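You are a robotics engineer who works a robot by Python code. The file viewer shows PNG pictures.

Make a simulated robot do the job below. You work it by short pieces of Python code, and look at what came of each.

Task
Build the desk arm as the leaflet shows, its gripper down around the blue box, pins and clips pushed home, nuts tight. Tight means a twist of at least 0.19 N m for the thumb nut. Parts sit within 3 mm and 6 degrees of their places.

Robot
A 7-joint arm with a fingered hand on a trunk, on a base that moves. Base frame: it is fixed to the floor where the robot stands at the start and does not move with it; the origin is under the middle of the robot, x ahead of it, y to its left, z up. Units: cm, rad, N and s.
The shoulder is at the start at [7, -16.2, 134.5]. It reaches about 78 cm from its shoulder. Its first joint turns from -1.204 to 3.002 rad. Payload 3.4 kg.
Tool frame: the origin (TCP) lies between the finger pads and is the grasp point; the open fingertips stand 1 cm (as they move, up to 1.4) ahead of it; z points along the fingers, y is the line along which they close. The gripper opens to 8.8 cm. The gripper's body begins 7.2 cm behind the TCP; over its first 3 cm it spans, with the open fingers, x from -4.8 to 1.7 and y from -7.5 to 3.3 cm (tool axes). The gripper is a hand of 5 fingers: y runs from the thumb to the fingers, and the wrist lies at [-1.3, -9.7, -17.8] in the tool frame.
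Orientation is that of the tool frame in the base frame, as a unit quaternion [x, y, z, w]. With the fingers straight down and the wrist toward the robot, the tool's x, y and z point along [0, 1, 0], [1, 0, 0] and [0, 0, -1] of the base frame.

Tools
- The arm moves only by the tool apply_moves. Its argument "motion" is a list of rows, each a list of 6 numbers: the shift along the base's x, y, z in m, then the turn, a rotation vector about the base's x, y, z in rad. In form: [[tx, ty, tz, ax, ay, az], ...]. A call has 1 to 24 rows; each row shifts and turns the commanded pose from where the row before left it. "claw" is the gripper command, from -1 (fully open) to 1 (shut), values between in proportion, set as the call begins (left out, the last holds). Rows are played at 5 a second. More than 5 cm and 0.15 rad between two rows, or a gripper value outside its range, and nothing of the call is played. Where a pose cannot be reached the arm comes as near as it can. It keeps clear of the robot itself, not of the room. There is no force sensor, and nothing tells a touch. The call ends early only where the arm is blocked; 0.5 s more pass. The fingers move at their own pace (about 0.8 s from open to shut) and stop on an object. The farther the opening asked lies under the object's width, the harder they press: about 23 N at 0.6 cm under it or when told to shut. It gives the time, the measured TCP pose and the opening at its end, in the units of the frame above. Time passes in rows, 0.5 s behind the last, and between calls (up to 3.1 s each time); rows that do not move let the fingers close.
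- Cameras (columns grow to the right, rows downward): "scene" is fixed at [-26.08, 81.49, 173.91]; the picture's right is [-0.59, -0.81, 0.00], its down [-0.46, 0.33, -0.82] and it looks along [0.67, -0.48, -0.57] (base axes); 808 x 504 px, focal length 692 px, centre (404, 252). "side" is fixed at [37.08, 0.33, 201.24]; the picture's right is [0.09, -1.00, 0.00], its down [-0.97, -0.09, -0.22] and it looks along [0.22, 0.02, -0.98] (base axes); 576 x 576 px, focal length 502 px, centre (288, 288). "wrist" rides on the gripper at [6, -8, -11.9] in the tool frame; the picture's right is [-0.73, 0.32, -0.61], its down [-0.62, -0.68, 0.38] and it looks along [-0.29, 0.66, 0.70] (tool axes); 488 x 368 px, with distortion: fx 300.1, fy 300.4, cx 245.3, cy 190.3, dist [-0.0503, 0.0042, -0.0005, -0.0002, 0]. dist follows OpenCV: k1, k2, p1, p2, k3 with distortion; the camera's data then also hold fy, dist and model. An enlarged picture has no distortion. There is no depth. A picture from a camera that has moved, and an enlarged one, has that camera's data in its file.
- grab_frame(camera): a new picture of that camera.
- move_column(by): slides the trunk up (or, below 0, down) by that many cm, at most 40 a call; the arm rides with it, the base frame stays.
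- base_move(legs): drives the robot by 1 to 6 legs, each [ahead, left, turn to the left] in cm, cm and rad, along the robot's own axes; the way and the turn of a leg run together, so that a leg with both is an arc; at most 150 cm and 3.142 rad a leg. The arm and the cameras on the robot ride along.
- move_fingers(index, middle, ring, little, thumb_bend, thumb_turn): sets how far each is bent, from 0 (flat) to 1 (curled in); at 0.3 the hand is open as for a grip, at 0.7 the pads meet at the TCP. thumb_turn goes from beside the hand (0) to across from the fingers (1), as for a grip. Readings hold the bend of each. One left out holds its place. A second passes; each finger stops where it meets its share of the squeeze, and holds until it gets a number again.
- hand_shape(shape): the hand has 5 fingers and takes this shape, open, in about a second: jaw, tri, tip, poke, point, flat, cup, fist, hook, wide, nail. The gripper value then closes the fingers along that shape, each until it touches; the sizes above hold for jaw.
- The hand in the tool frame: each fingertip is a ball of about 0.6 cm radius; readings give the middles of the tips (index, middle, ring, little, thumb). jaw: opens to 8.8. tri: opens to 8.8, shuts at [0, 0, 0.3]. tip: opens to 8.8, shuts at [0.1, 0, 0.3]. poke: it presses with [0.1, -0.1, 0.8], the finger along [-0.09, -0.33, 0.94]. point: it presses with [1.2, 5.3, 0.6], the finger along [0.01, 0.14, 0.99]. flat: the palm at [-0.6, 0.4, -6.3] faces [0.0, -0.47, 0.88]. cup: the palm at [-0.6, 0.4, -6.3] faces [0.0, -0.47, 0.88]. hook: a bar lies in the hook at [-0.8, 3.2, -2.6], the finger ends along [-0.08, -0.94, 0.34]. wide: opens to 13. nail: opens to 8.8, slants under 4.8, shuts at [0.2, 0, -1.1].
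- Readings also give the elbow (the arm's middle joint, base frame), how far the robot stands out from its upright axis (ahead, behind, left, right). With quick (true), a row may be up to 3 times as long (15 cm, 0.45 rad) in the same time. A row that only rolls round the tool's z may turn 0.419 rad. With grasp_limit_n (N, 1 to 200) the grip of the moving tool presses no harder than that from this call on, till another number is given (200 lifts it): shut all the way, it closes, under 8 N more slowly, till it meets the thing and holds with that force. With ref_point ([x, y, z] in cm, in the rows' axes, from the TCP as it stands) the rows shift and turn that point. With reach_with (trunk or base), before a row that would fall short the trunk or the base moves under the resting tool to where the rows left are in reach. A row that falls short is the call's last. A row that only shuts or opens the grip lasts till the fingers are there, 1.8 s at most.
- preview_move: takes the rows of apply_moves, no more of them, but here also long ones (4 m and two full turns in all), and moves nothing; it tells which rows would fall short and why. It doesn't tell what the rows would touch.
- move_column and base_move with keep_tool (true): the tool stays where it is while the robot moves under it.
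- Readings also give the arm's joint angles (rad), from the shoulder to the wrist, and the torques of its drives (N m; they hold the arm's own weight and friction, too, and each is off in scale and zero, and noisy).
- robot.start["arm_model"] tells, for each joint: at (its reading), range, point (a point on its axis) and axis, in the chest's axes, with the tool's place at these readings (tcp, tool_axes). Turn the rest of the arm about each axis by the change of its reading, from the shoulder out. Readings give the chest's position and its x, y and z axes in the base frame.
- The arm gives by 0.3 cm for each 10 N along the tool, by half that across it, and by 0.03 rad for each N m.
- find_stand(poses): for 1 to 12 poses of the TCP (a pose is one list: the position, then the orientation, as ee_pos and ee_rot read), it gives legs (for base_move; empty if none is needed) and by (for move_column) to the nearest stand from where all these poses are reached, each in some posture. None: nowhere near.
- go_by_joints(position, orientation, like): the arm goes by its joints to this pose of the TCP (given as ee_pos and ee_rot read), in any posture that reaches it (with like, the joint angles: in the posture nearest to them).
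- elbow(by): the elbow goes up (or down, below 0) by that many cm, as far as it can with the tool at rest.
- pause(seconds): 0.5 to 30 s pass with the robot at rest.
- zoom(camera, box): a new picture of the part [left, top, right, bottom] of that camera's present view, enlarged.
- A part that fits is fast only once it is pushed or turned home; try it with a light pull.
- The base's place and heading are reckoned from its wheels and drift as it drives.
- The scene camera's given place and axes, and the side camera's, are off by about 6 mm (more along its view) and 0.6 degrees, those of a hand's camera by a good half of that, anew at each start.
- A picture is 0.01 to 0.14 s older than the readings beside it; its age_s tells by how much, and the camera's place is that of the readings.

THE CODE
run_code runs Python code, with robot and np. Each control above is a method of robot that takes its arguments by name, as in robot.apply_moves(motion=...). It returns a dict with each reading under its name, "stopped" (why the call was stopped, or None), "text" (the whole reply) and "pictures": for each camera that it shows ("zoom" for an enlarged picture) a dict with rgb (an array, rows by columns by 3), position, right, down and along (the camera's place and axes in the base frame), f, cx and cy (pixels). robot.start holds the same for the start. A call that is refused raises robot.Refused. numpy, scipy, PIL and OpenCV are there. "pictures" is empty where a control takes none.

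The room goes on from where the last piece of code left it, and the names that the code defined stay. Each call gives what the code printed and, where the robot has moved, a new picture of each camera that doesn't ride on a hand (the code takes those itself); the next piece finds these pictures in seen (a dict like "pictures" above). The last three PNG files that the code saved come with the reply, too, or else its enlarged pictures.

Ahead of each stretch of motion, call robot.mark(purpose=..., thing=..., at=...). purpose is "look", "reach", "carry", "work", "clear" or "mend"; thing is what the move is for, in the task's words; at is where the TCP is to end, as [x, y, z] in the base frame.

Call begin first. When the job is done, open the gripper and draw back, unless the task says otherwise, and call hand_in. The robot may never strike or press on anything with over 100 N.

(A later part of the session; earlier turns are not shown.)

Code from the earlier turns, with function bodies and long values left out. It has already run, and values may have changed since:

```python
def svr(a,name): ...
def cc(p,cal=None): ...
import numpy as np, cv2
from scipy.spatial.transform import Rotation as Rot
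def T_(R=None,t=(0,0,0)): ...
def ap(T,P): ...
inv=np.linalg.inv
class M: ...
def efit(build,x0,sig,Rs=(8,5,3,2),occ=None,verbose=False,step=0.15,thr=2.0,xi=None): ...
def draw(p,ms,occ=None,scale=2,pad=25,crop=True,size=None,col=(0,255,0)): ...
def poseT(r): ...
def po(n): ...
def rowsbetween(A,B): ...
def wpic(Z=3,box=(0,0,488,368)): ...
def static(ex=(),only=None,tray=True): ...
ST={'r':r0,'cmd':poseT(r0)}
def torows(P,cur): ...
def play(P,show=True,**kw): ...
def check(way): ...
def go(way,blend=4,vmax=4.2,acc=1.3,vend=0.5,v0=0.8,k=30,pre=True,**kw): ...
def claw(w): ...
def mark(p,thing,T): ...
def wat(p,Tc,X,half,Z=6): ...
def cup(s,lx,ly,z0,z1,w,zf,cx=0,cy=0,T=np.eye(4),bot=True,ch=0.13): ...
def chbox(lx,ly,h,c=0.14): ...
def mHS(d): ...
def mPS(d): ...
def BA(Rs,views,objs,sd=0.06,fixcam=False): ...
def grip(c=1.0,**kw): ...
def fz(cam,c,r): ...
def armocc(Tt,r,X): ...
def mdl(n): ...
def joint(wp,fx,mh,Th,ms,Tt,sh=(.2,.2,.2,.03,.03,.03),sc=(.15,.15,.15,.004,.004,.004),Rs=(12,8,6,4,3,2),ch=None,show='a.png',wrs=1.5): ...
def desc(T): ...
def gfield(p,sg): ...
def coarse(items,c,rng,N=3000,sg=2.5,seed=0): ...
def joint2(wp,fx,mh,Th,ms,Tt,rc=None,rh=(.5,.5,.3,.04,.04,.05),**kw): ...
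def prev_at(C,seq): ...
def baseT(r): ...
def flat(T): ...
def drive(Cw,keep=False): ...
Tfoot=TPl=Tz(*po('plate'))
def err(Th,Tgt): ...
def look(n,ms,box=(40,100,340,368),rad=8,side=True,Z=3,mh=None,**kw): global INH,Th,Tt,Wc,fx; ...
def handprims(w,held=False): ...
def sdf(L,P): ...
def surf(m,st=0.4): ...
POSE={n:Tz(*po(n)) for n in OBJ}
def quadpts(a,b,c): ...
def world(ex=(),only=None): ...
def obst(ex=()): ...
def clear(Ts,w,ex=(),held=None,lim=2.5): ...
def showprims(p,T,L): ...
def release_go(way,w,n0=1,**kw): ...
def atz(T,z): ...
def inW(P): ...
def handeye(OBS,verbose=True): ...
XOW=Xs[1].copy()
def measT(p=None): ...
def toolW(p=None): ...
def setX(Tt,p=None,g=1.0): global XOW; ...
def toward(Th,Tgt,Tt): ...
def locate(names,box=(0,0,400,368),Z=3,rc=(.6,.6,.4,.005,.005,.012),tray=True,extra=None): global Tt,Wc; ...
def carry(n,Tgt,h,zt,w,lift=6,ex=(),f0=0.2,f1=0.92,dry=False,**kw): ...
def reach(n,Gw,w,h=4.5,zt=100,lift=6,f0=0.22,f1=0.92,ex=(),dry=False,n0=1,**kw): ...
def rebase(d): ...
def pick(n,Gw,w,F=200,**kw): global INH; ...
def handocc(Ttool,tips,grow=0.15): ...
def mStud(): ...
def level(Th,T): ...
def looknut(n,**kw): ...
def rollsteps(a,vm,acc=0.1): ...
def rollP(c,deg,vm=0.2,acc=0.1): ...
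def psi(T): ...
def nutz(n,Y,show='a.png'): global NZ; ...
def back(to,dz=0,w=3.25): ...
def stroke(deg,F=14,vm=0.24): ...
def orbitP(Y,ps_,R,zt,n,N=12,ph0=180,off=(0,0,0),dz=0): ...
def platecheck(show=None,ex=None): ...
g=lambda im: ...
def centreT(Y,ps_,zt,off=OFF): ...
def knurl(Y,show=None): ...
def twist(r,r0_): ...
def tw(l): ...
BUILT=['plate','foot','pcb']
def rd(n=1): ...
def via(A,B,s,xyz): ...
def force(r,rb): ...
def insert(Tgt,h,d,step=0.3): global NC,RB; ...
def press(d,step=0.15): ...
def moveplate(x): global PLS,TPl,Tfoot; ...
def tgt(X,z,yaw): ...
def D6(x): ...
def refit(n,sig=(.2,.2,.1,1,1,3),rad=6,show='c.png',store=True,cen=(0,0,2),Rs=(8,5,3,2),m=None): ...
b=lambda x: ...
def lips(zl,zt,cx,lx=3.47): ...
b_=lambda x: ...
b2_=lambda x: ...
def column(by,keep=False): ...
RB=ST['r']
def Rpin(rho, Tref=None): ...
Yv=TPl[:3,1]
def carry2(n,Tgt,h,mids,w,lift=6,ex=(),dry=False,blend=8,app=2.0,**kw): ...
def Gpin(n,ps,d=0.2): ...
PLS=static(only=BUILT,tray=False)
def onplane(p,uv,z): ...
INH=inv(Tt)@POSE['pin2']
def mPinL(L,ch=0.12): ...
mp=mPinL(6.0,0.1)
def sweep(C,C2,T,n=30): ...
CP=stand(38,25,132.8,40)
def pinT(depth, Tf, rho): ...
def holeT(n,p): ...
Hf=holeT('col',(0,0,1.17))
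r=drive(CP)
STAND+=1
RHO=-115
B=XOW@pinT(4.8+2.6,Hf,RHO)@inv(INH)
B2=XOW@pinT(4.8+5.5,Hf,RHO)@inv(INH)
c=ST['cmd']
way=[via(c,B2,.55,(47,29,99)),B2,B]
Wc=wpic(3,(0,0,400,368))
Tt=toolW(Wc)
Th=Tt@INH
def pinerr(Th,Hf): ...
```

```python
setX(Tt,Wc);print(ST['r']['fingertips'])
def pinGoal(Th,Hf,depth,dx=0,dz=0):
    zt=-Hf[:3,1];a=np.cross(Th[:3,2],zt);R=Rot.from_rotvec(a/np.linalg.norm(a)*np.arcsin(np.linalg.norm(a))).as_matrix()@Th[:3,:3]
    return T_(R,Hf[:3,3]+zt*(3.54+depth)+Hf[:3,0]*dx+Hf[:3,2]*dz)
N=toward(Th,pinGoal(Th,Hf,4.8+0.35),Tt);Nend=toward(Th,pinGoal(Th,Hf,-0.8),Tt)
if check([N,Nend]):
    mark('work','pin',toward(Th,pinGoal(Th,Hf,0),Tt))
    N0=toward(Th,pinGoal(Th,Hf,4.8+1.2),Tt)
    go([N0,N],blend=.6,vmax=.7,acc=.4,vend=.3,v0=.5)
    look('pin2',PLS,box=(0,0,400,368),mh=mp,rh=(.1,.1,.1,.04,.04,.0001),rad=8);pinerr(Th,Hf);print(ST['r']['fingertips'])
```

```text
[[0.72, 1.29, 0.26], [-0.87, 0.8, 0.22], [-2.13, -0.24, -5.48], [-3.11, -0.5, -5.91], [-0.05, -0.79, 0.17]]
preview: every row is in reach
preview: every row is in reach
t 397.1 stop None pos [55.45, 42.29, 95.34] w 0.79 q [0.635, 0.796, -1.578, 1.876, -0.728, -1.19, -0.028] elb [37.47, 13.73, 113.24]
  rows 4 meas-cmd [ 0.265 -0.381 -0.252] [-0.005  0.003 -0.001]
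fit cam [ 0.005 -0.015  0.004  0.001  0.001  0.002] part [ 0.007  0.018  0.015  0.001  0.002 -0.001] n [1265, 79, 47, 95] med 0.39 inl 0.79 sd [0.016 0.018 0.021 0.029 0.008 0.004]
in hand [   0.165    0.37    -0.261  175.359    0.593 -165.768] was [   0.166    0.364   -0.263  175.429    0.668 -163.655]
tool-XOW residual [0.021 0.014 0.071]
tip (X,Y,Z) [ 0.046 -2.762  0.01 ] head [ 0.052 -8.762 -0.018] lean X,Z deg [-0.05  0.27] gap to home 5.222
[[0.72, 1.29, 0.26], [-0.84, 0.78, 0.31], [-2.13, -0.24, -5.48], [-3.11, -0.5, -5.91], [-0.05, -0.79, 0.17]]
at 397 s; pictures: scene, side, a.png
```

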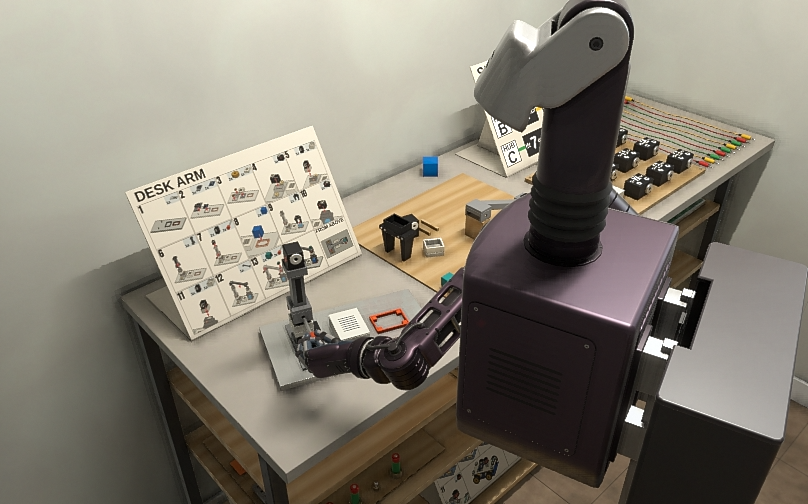

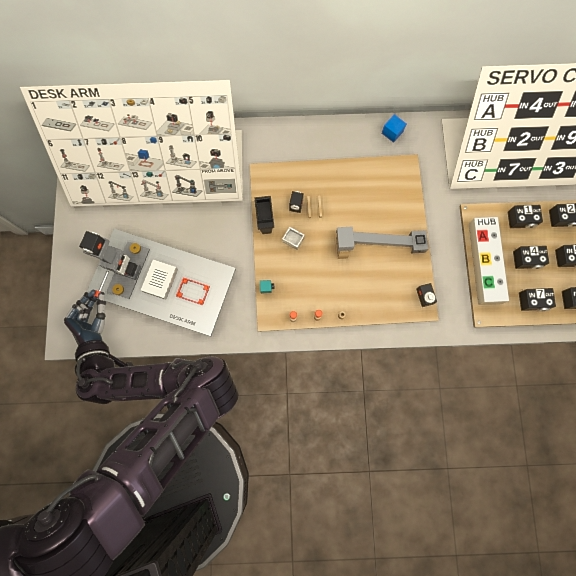

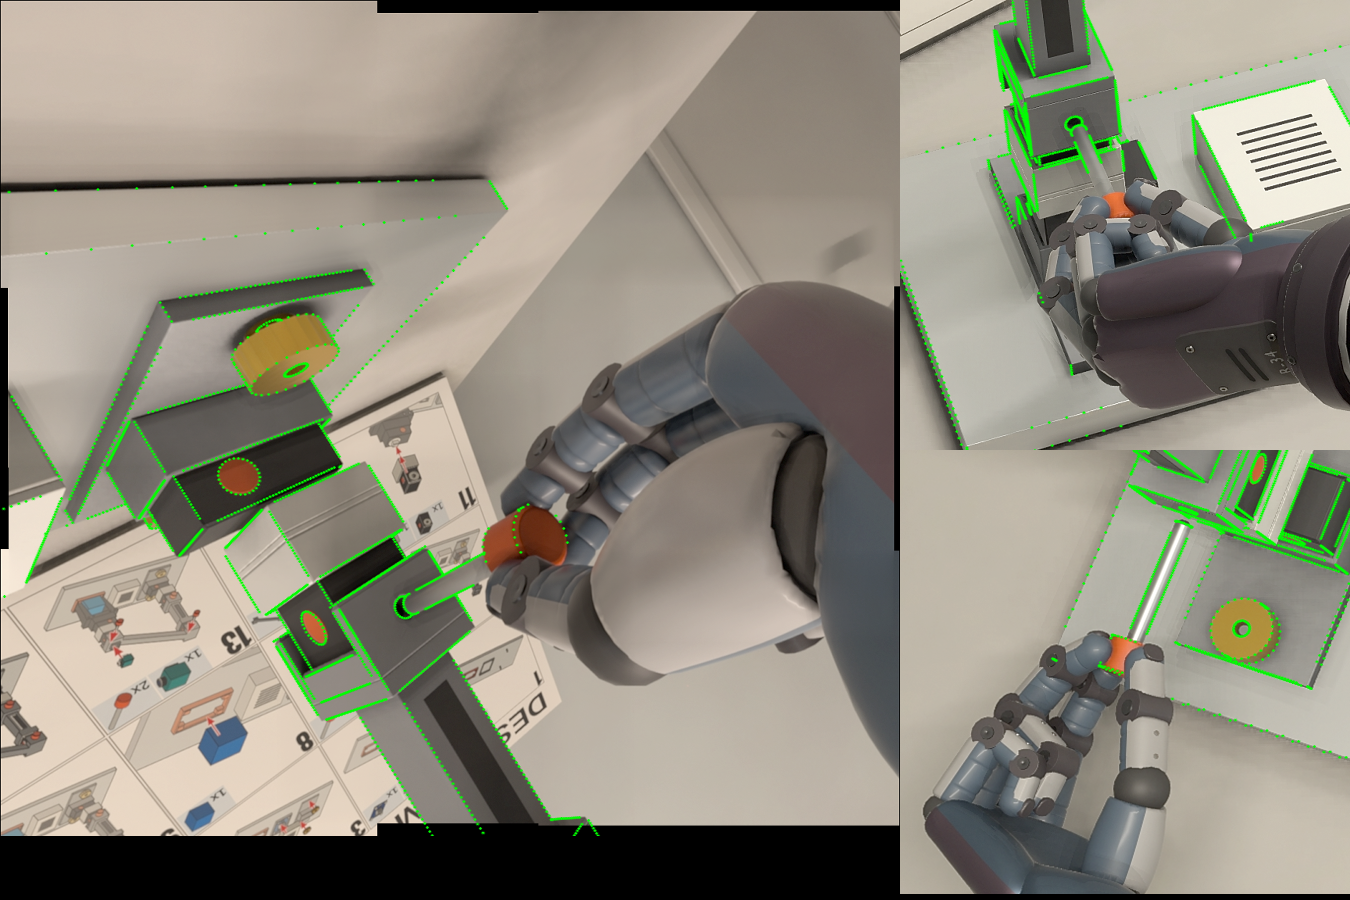

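```python
def feed(Hf,d0,d1,step=0.3,dx=0,dz=0):
    n=max(1,int(np.ceil(abs(d0-d1)/step)));r=play([toward(Th,pinGoal(Th,Hf,d0+(d1-d0)*k/n,dx,dz),Tt) for k in range(1,n+1)]);w=force(r,RB)
    print('  force in plate axes',(TPl[:3,:3].T@XOW[:3,:3].T@w[:3]).round(1));return r
def towerfit(n='col',cen=(0,0,5),rad=9,show='b.png',sig=(.3,.3,.2,3,3,3),**kw):
    T=refit(n,sig=sig,show=show,store=False,cen=cen,rad=rad,**kw);return T
RB=ST['r']
feed(Hf,5.222,3.5,0.25)
Tc=towerfit()
look('pin2',PLS,box=(0,0,400,368),mh=mp,rh=(.1,.1,.1,.04,.04,.0001),rad=8);pinerr(Th,Hf);print(ST['r']['fingertips'])
```

```text
t 399.0 stop None pos [57.14, 42.13, 95.45] w 0.6 q [0.654, 0.808, -1.56, 1.838, -0.707, -1.133, -0.009] elb [37.95, 13.83, 113.49]
  rows 7 meas-cmd [ 0.271 -0.17  -0.162] [ 0.001  0.007 -0.004]
force on things (N) [-0.5 -0.8  0.6] moment [-0.08  0.05 -0.04]
  force in plate axes [ 0.9 -0.3  0.6]
col shift [-0.007 -0.085  0.001  0.03  -0.012  0.416] sd [0.006 0.007 0.009 0.06  0.044 0.114] [597, 577] 0.87 in plate [  -8.948    0.032    7.545   -0.072   -0.035 -179.65 ]
fit cam [-0.009  0.005  0.008 -0.001  0.    -0.   ] part [ 0.041  0.023  0.021  0.002  0.007 -0.013] n [1201, 54, 12, 66] med 0.55 inl 0.74 sd [0.02  0.021 0.03  0.029 0.011 0.006]
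in hand [   0.177    0.248   -0.247  174.646    0.174 -167.397] was [   0.165    0.37    -0.261  175.359    0.593 -165.768]
tool-XOW residual [ 0.058 -0.02  -0.06 ]
tip (X,Y,Z) [ 0.075 -0.994 -0.03 ] head [-0.006 -6.993  0.001] lean X,Z deg [ 0.78 -0.3 ] gap to home 3.453
[[1.03, 0.94, 0.32], [-0.76, 0.91, 0.3], [-2.13, -0.24, -5.48], [-3.11, -0.5, -5.91], [-0.32, -0.76, 0.2]]
at 399 s; pictures: scene, side, b.png, a.png
```

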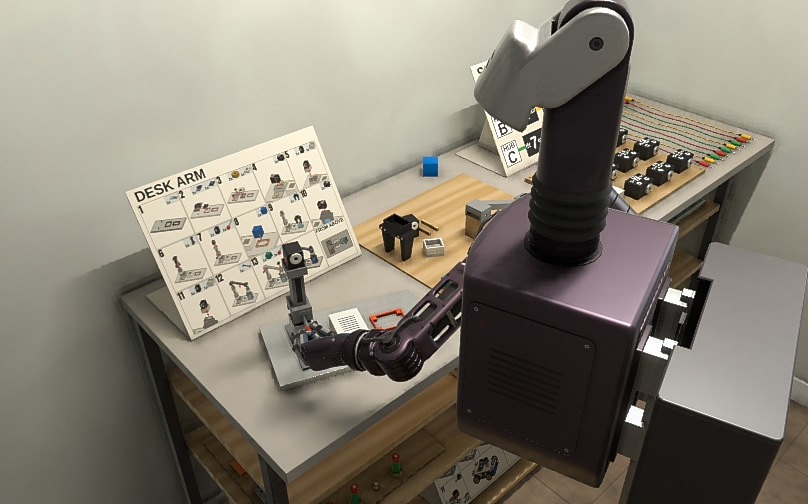

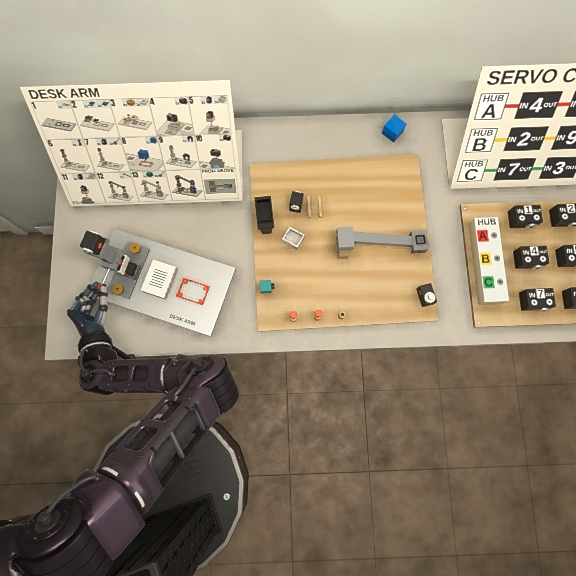

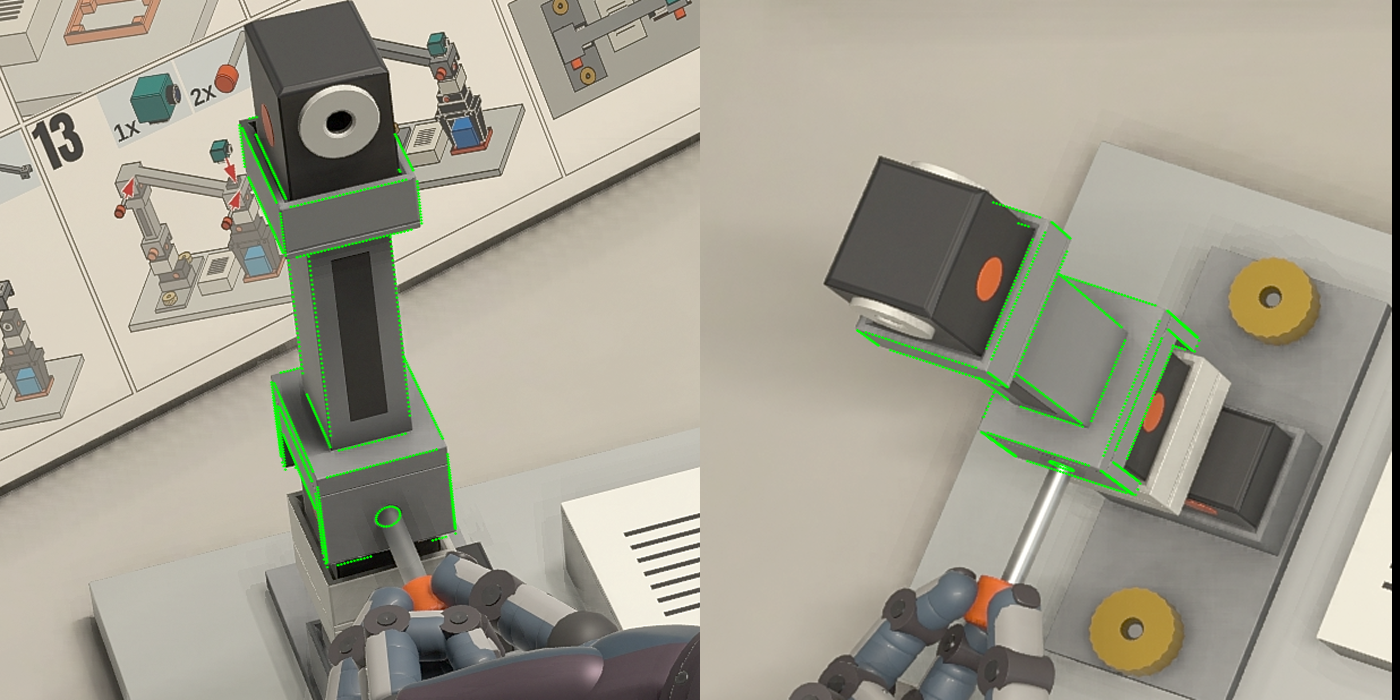

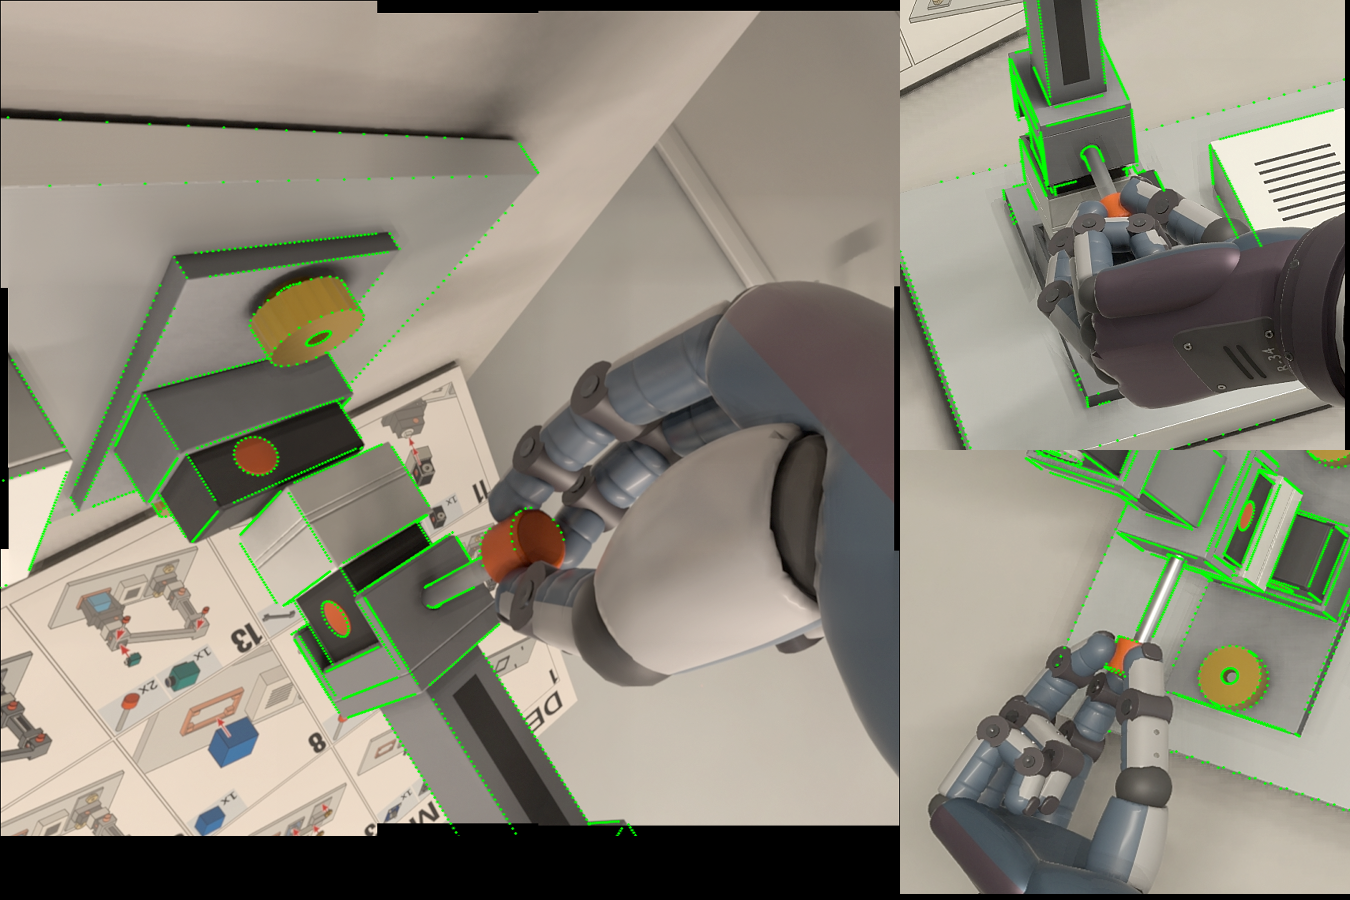

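```python
Hf=Hf@T_(None,(0.01,0.085,0))
feed(Hf,3.54,0.75,0.35)
Tc=towerfit()
look('pin2',PLS,box=(0,0,400,368),mh=mPinL(2.0),rh=(.1,.1,.1,.02,.02,.0001),rad=8);pinerr(Th,Hf);print(ST['r']['fingertips'])
```

```text
t 401.1 stop None pos [59.81, 41.34, 95.48] w 0.72 q [0.684, 0.834, -1.545, 1.777, -0.702, -1.035, 0.023] elb [38.34, 13.37, 114.52]
  rows 8 meas-cmd [ 0.24  -0.268 -0.138] [-0.     0.006 -0.001]
force on things (N) [2.  0.2 0. ] moment [-0.08  0.1  -0.01]
  force in plate axes [-0.7  1.9  0. ]
col shift [-0.01  -0.089 -0.002  0.038 -0.01   0.449] sd [0.006 0.007 0.009 0.06  0.047 0.124] [503, 573] 0.88 in plate [  -8.946    0.036    7.541   -0.064   -0.033 -179.617]
fit cam [ 0.012  0.015  0.007 -0.003  0.001  0.001] part [ 0.     0.04  -0.005 -0.001 -0.007  0.015] n [1116, 30, 0, 29] med 0.58 inl 0.68 sd [0.019 0.024 0.022 0.03  0.019 0.017]
in hand [   0.285    0.238   -0.319  175.641   -0.388 -166.925] was [   0.177    0.248   -0.247  174.646    0.174 -167.397]
tool-XOW residual [0.05  0.054 0.022]
tip (X,Y,Z) [ 0.033  1.634 -0.021] head [ 0.12  -4.365  0.061] lean X,Z deg [-0.83 -0.78] gap to home 0.825
[[0.77, 1.23, 0.34], [-0.82, 0.75, 0.32], [-2.13, -0.24, -5.48], [-3.11, -0.5, -5.91], [0.03, -0.87, 0.23]]
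at 401 s; pictures: scene, side, b.png, a.png
```

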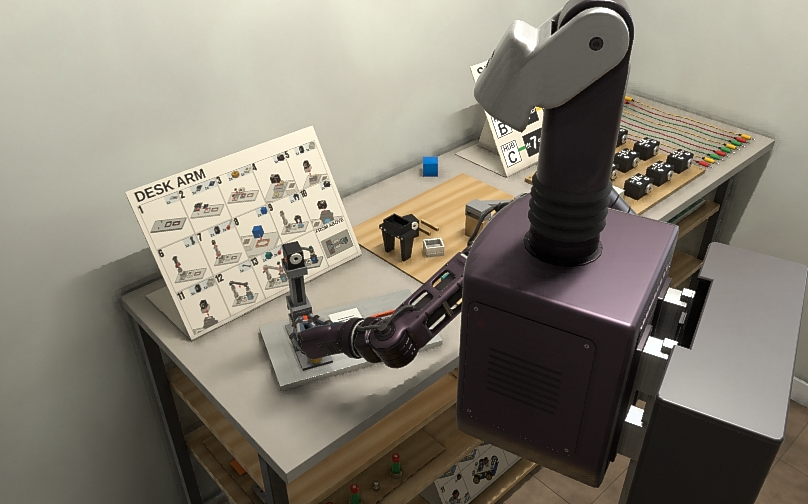

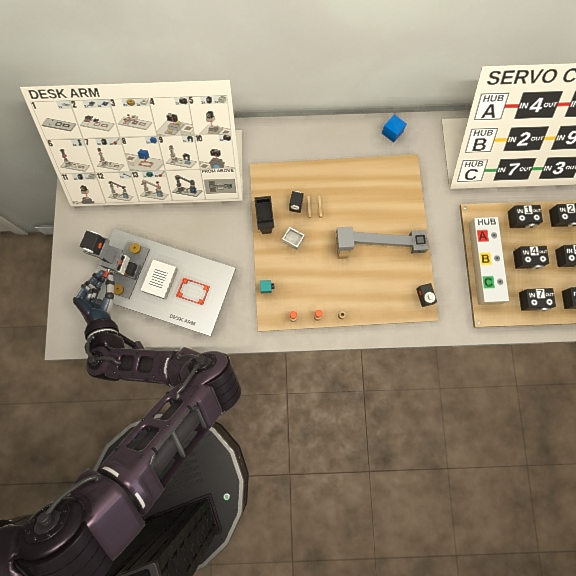

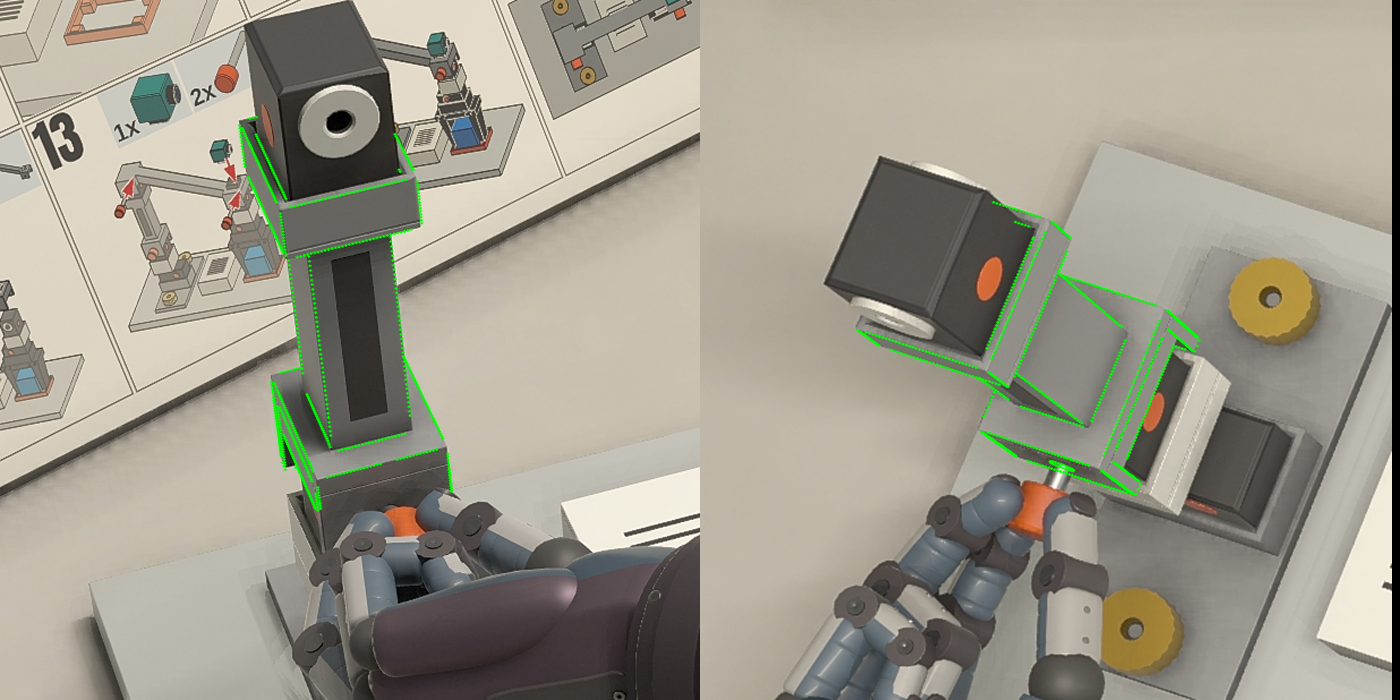

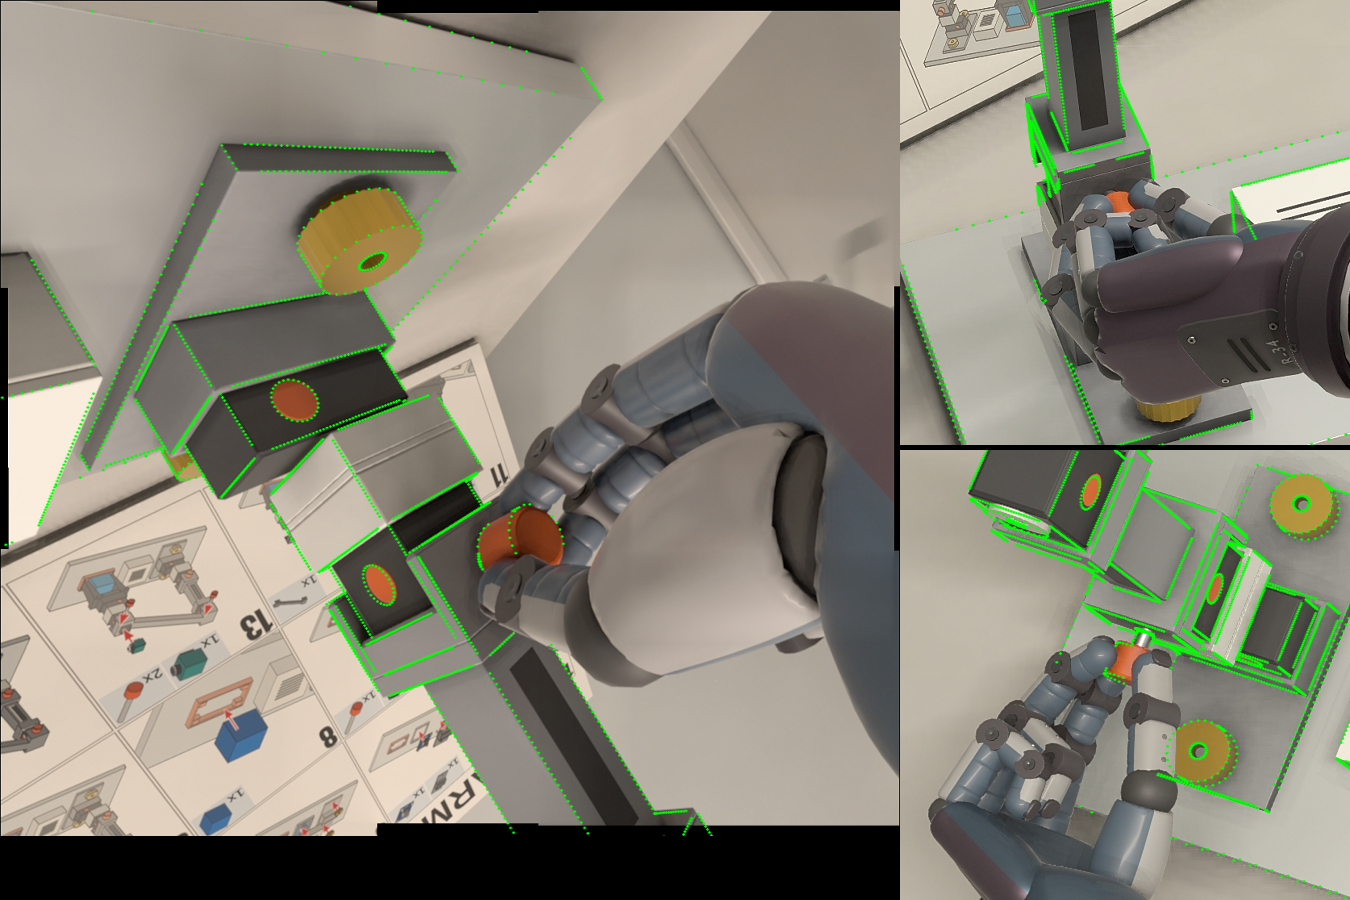

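```python
def shove(d,Hf,step=0.2):
    c=ST['cmd'];v=XOW[:3,:3]@Hf[:3,1];n=max(1,int(np.ceil(abs(d)/step)));r=play([T_(None,v*d*k/n)@c for k in range(1,n+1)]);w=force(r,RB)
    print('  force in plate axes',(TPl[:3,:3].T@XOW[:3,:3].T@w[:3]).round(1));return r
def pinlook(Tc,n='col',p=(0,0,1.17)):
    global Hn
    old=POSE[n];POSE[n]=Tc;Hn=holeT(n,p);POSE[n]=old
    ms=static(only=['plate','foot','nut0','nut1','cover'],tray=False).add(mdl(n),Tc)
    look(CUR,ms,box=(0,0,400,368),mh=mPinL(1.5),rh=(.1,.1,.1,.02,.02,.0001),rad=8);pinerr(Th,Hn);print(ST['r']['fingertips'])
CUR='pin2'
shove(0.9,Hf)
Tc=towerfit();pinlook(Tc)
svr(np.hstack([cv2.resize(fz(k,Hf[:3,3]-Yv*2,4)['rgb'],(800,800),interpolation=cv2.INTER_CUBIC) for k in ('scene','side')]),'c.png')
```

```text
t 402.3 stop None pos [60.71, 40.93, 95.57] w 0.68 q [0.691, 0.836, -1.539, 1.752, -0.702, -1.009, 0.035] elb [38.51, 13.64, 114.63]
  rows 5 meas-cmd [ 0.267 -0.458 -0.05 ] [-0.     0.006 -0.001]
force on things (N) [ 2.4 -0.2 -0.2] moment [-0.04  0.08 -0.01]
  force in plate axes [-0.4  2.4 -0.2]
col shift [-0.027  0.132 -0.025  2.037  0.17   0.88 ] sd [0.008 0.017 0.014 0.132 0.058 0.189] [342, 327] 0.69 in plate [  -8.929   -0.185    7.518    1.934    0.148 -179.187]
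fit cam [ 0.038  0.004 -0.03   0.004 -0.     0.   ] part [-0.045 -0.016  0.003  0.001  0.003 -0.001] n [652, 19, 0, 10] med 0.43 inl 0.86 sd [0.03  0.033 0.022 0.03  0.025 0.024]
in hand [   0.289    0.139   -0.381  175.354    0.624 -166.69 ] was [   0.285    0.238   -0.319  175.641   -0.388 -166.925]
tool-XOW residual [ 0.067  0.145 -0.04 ]
tip (X,Y,Z) [0.168 2.631 0.133] head [ 0.162 -3.365 -0.093] lean X,Z deg [0.06 2.16] gap to home -0.175
[[0.77, 1.23, 0.34], [-0.82, 0.75, 0.32], [-2.13, -0.24, -5.48], [-3.11, -0.5, -5.91], [0.02, -0.92, 0.25]]
at 402 s; pictures: scene, side, b.png, a.png, c.png
```

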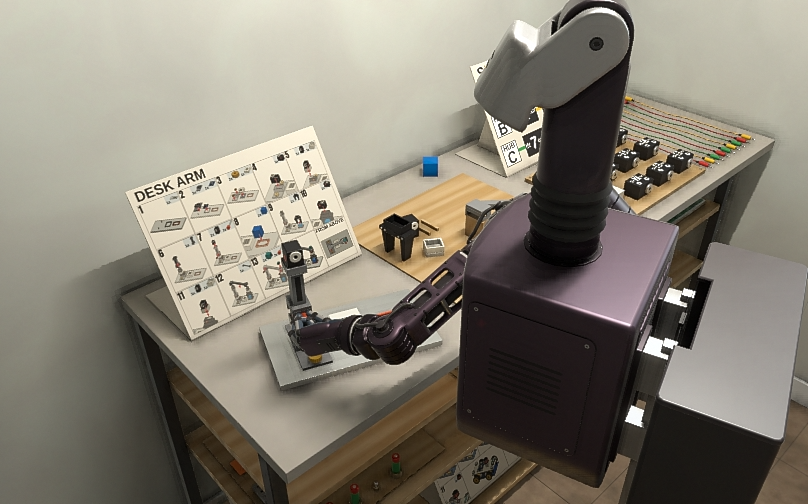

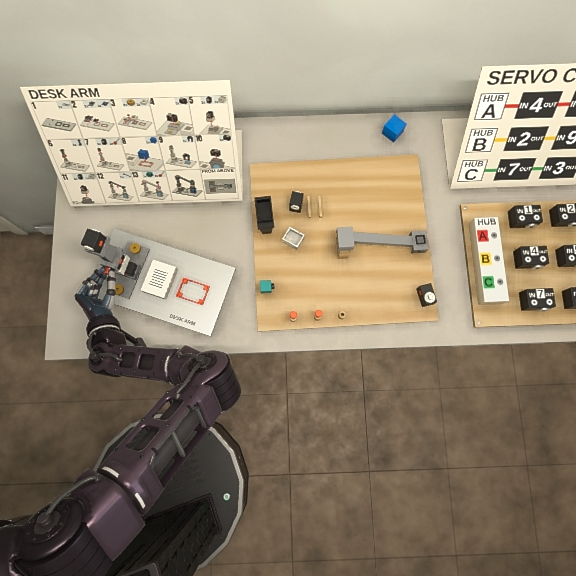

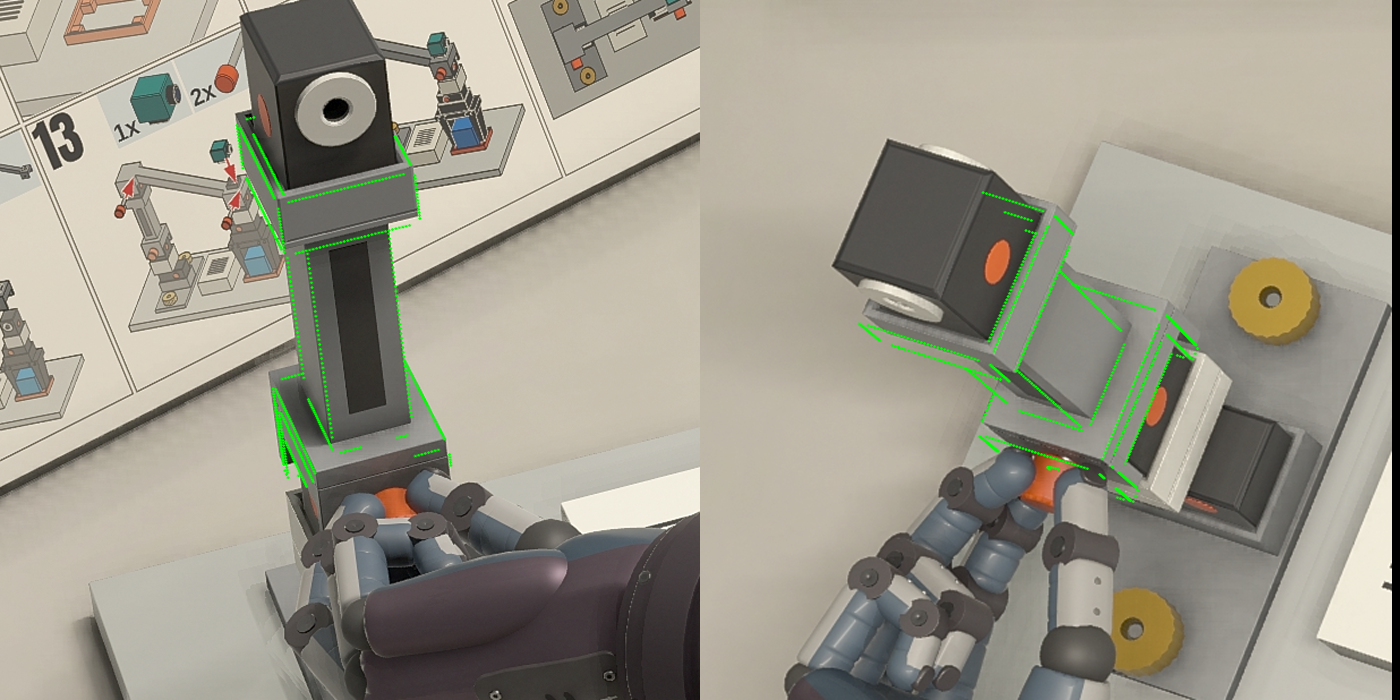

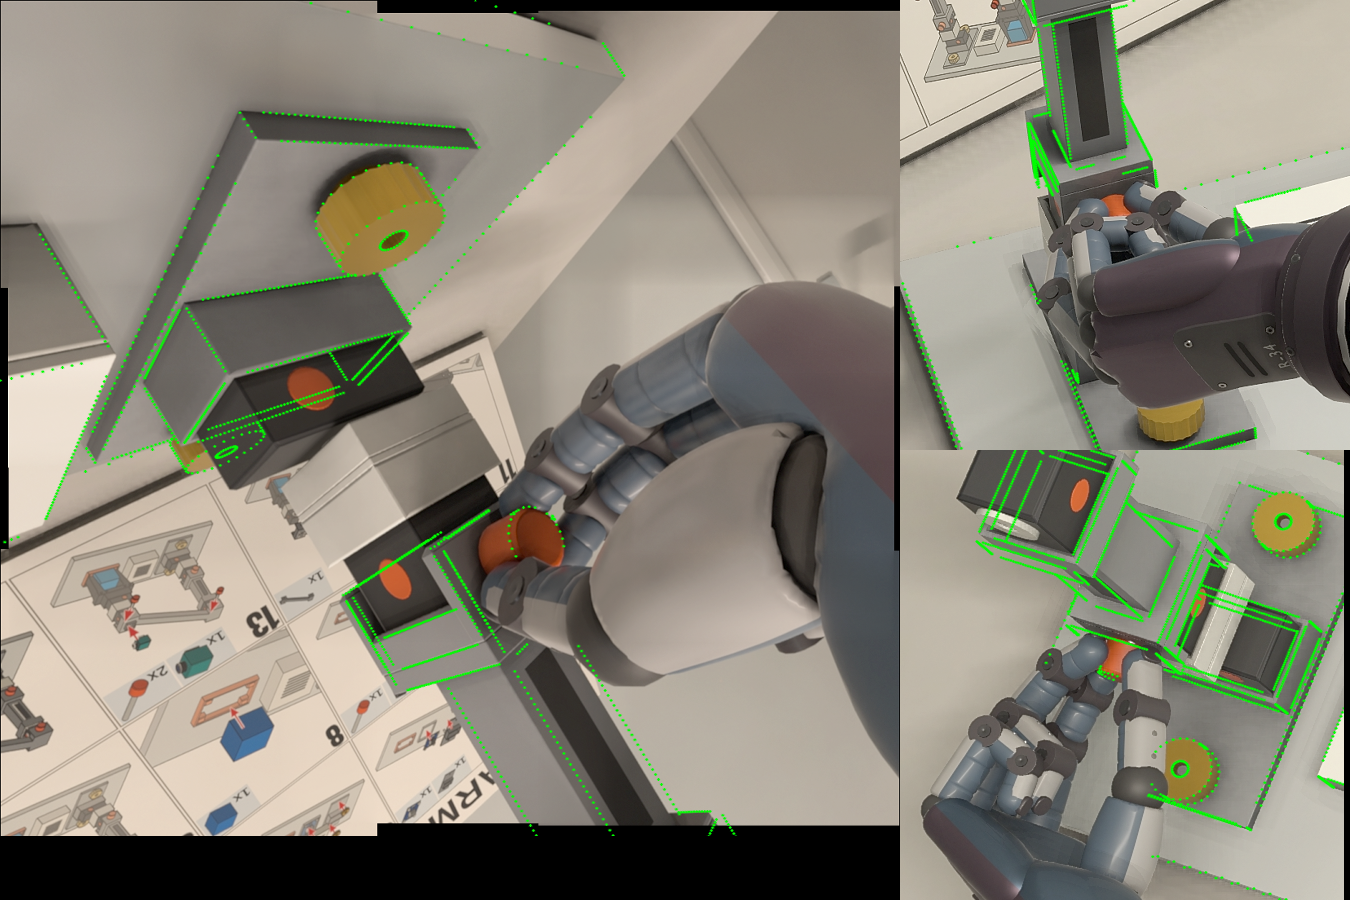

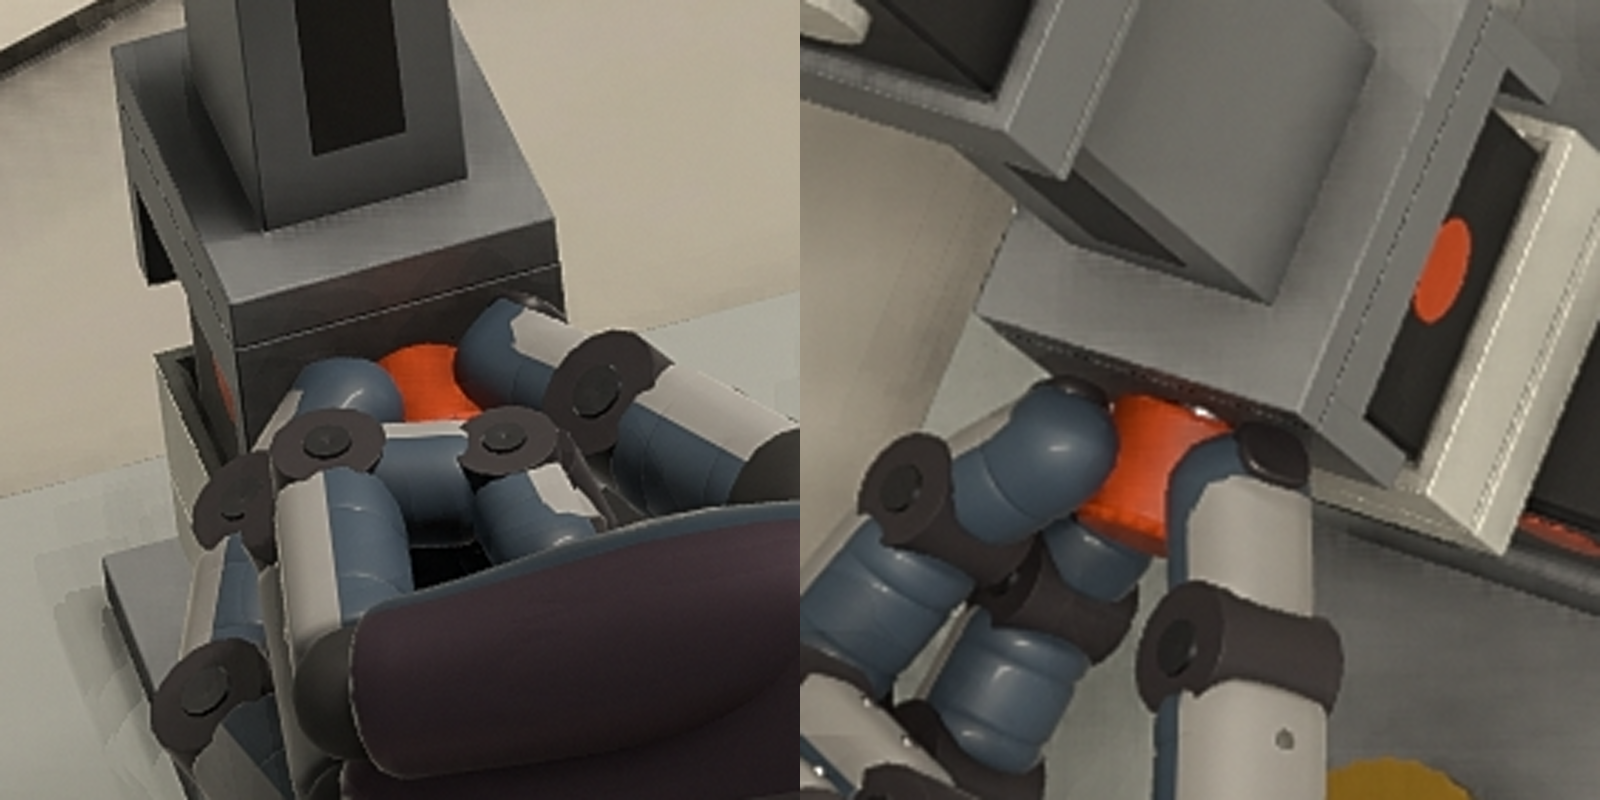

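```python
def towerfit(n='col',cen=(0,0,5),rad=9,show='b.png',piv=(-8.95,1.4,0.6),angs=(-2,0,1,2,3,4.5,6,8),m=None):
    T0=POSE[n];ps=[cc(fz(k,ap(T0,cen),rad)) for k in ('scene','side')]
    o=M().add(armocc(toolW(),ST['r'],XOW));m=m or mdl(n);best=None
    if n=='col': o.add(mdl('ps1'),POSE['ps1']@T_(None,(0,0,0)))
    for a in angs:
        A=TPl@T_(None,piv)@D6(np.array([0,0,0,-a,0,0]))@T_(None,-np.array(piv))@inv(TPl)
        b=lambda x:[(p,m.moved(A@T0@D6(x)),o) for p in ps]
        x,i=efit(b,np.zeros(6),(.2,.2,.1,1.5,1.5,2),Rs=(5,3,2));s=sum(i['n'])*i['inl']
        if best is None or s>best[0]: best=(s,A@T0@D6(x),i)
    T=best[1];d=inv(TPl)@T;print(n,'in plate',desc(d),'up axis (deg X,Y)',np.degrees(d[:2,2]).round(2),best[2]['n'],round(best[2]['inl'],2))
    if show: svr(np.hstack([draw(p,m.moved(T),occ=o,crop=False,size=700) for p in ps]),show)
    return T
Tc=towerfit();pinlook(Tc)
print(ap(inv(Hn)@Tt,np.array(ST['r']['fingertips'])))
p=cc(fz('side',Hf[:3,3]-Yv*2,3));svr(np.hstack([draw(p,M().add(mdl('col'),Tc).add(mp,pinGoal(Th,Hn,g_)),crop=False,size=600) for g_ in (0,.15,.3)]),'c.png')
```

```text
col in plate [  -8.931    0.201    7.569    1.147   -0.074 -178.858] up axis (deg X,Y) [0.05 1.15] [447, 491] 0.88
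fit cam [-0.015 -0.006  0.001 -0.    -0.001  0.001] part [ 0.003  0.025 -0.005 -0.001 -0.003  0.002] n [832, 24, 0, 19] med 0.41 inl 0.81 sd [0.023 0.029 0.023 0.03  0.022 0.022]
in hand [   0.255    0.208   -0.299  175.365    1.322 -165.764] was [   0.289    0.139   -0.381  175.354    0.624 -166.69 ]
tool-XOW residual [-0.007  0.11   0.009]
tip (X,Y,Z) [0.114 2.273 0.156] head [ 0.101 -3.724 -0.055] lean X,Z deg [0.13 2.01] gap to home 0.184
[[0.77, 1.23, 0.34], [-0.82, 0.75, 0.32], [-2.13, -0.24, -5.48], [-3.11, -0.5, -5.91], [0.02, -0.92, 0.25]]
[[-0.649 -3.14  -0.958]
 [-0.889 -3.173  0.685]
 [-0.13  -8.929  2.308]
 [-0.28  -9.368  3.307]
 [ 0.979 -3.107  0.636]]
at 402 s; pictures: b.png, a.png, c.png
```

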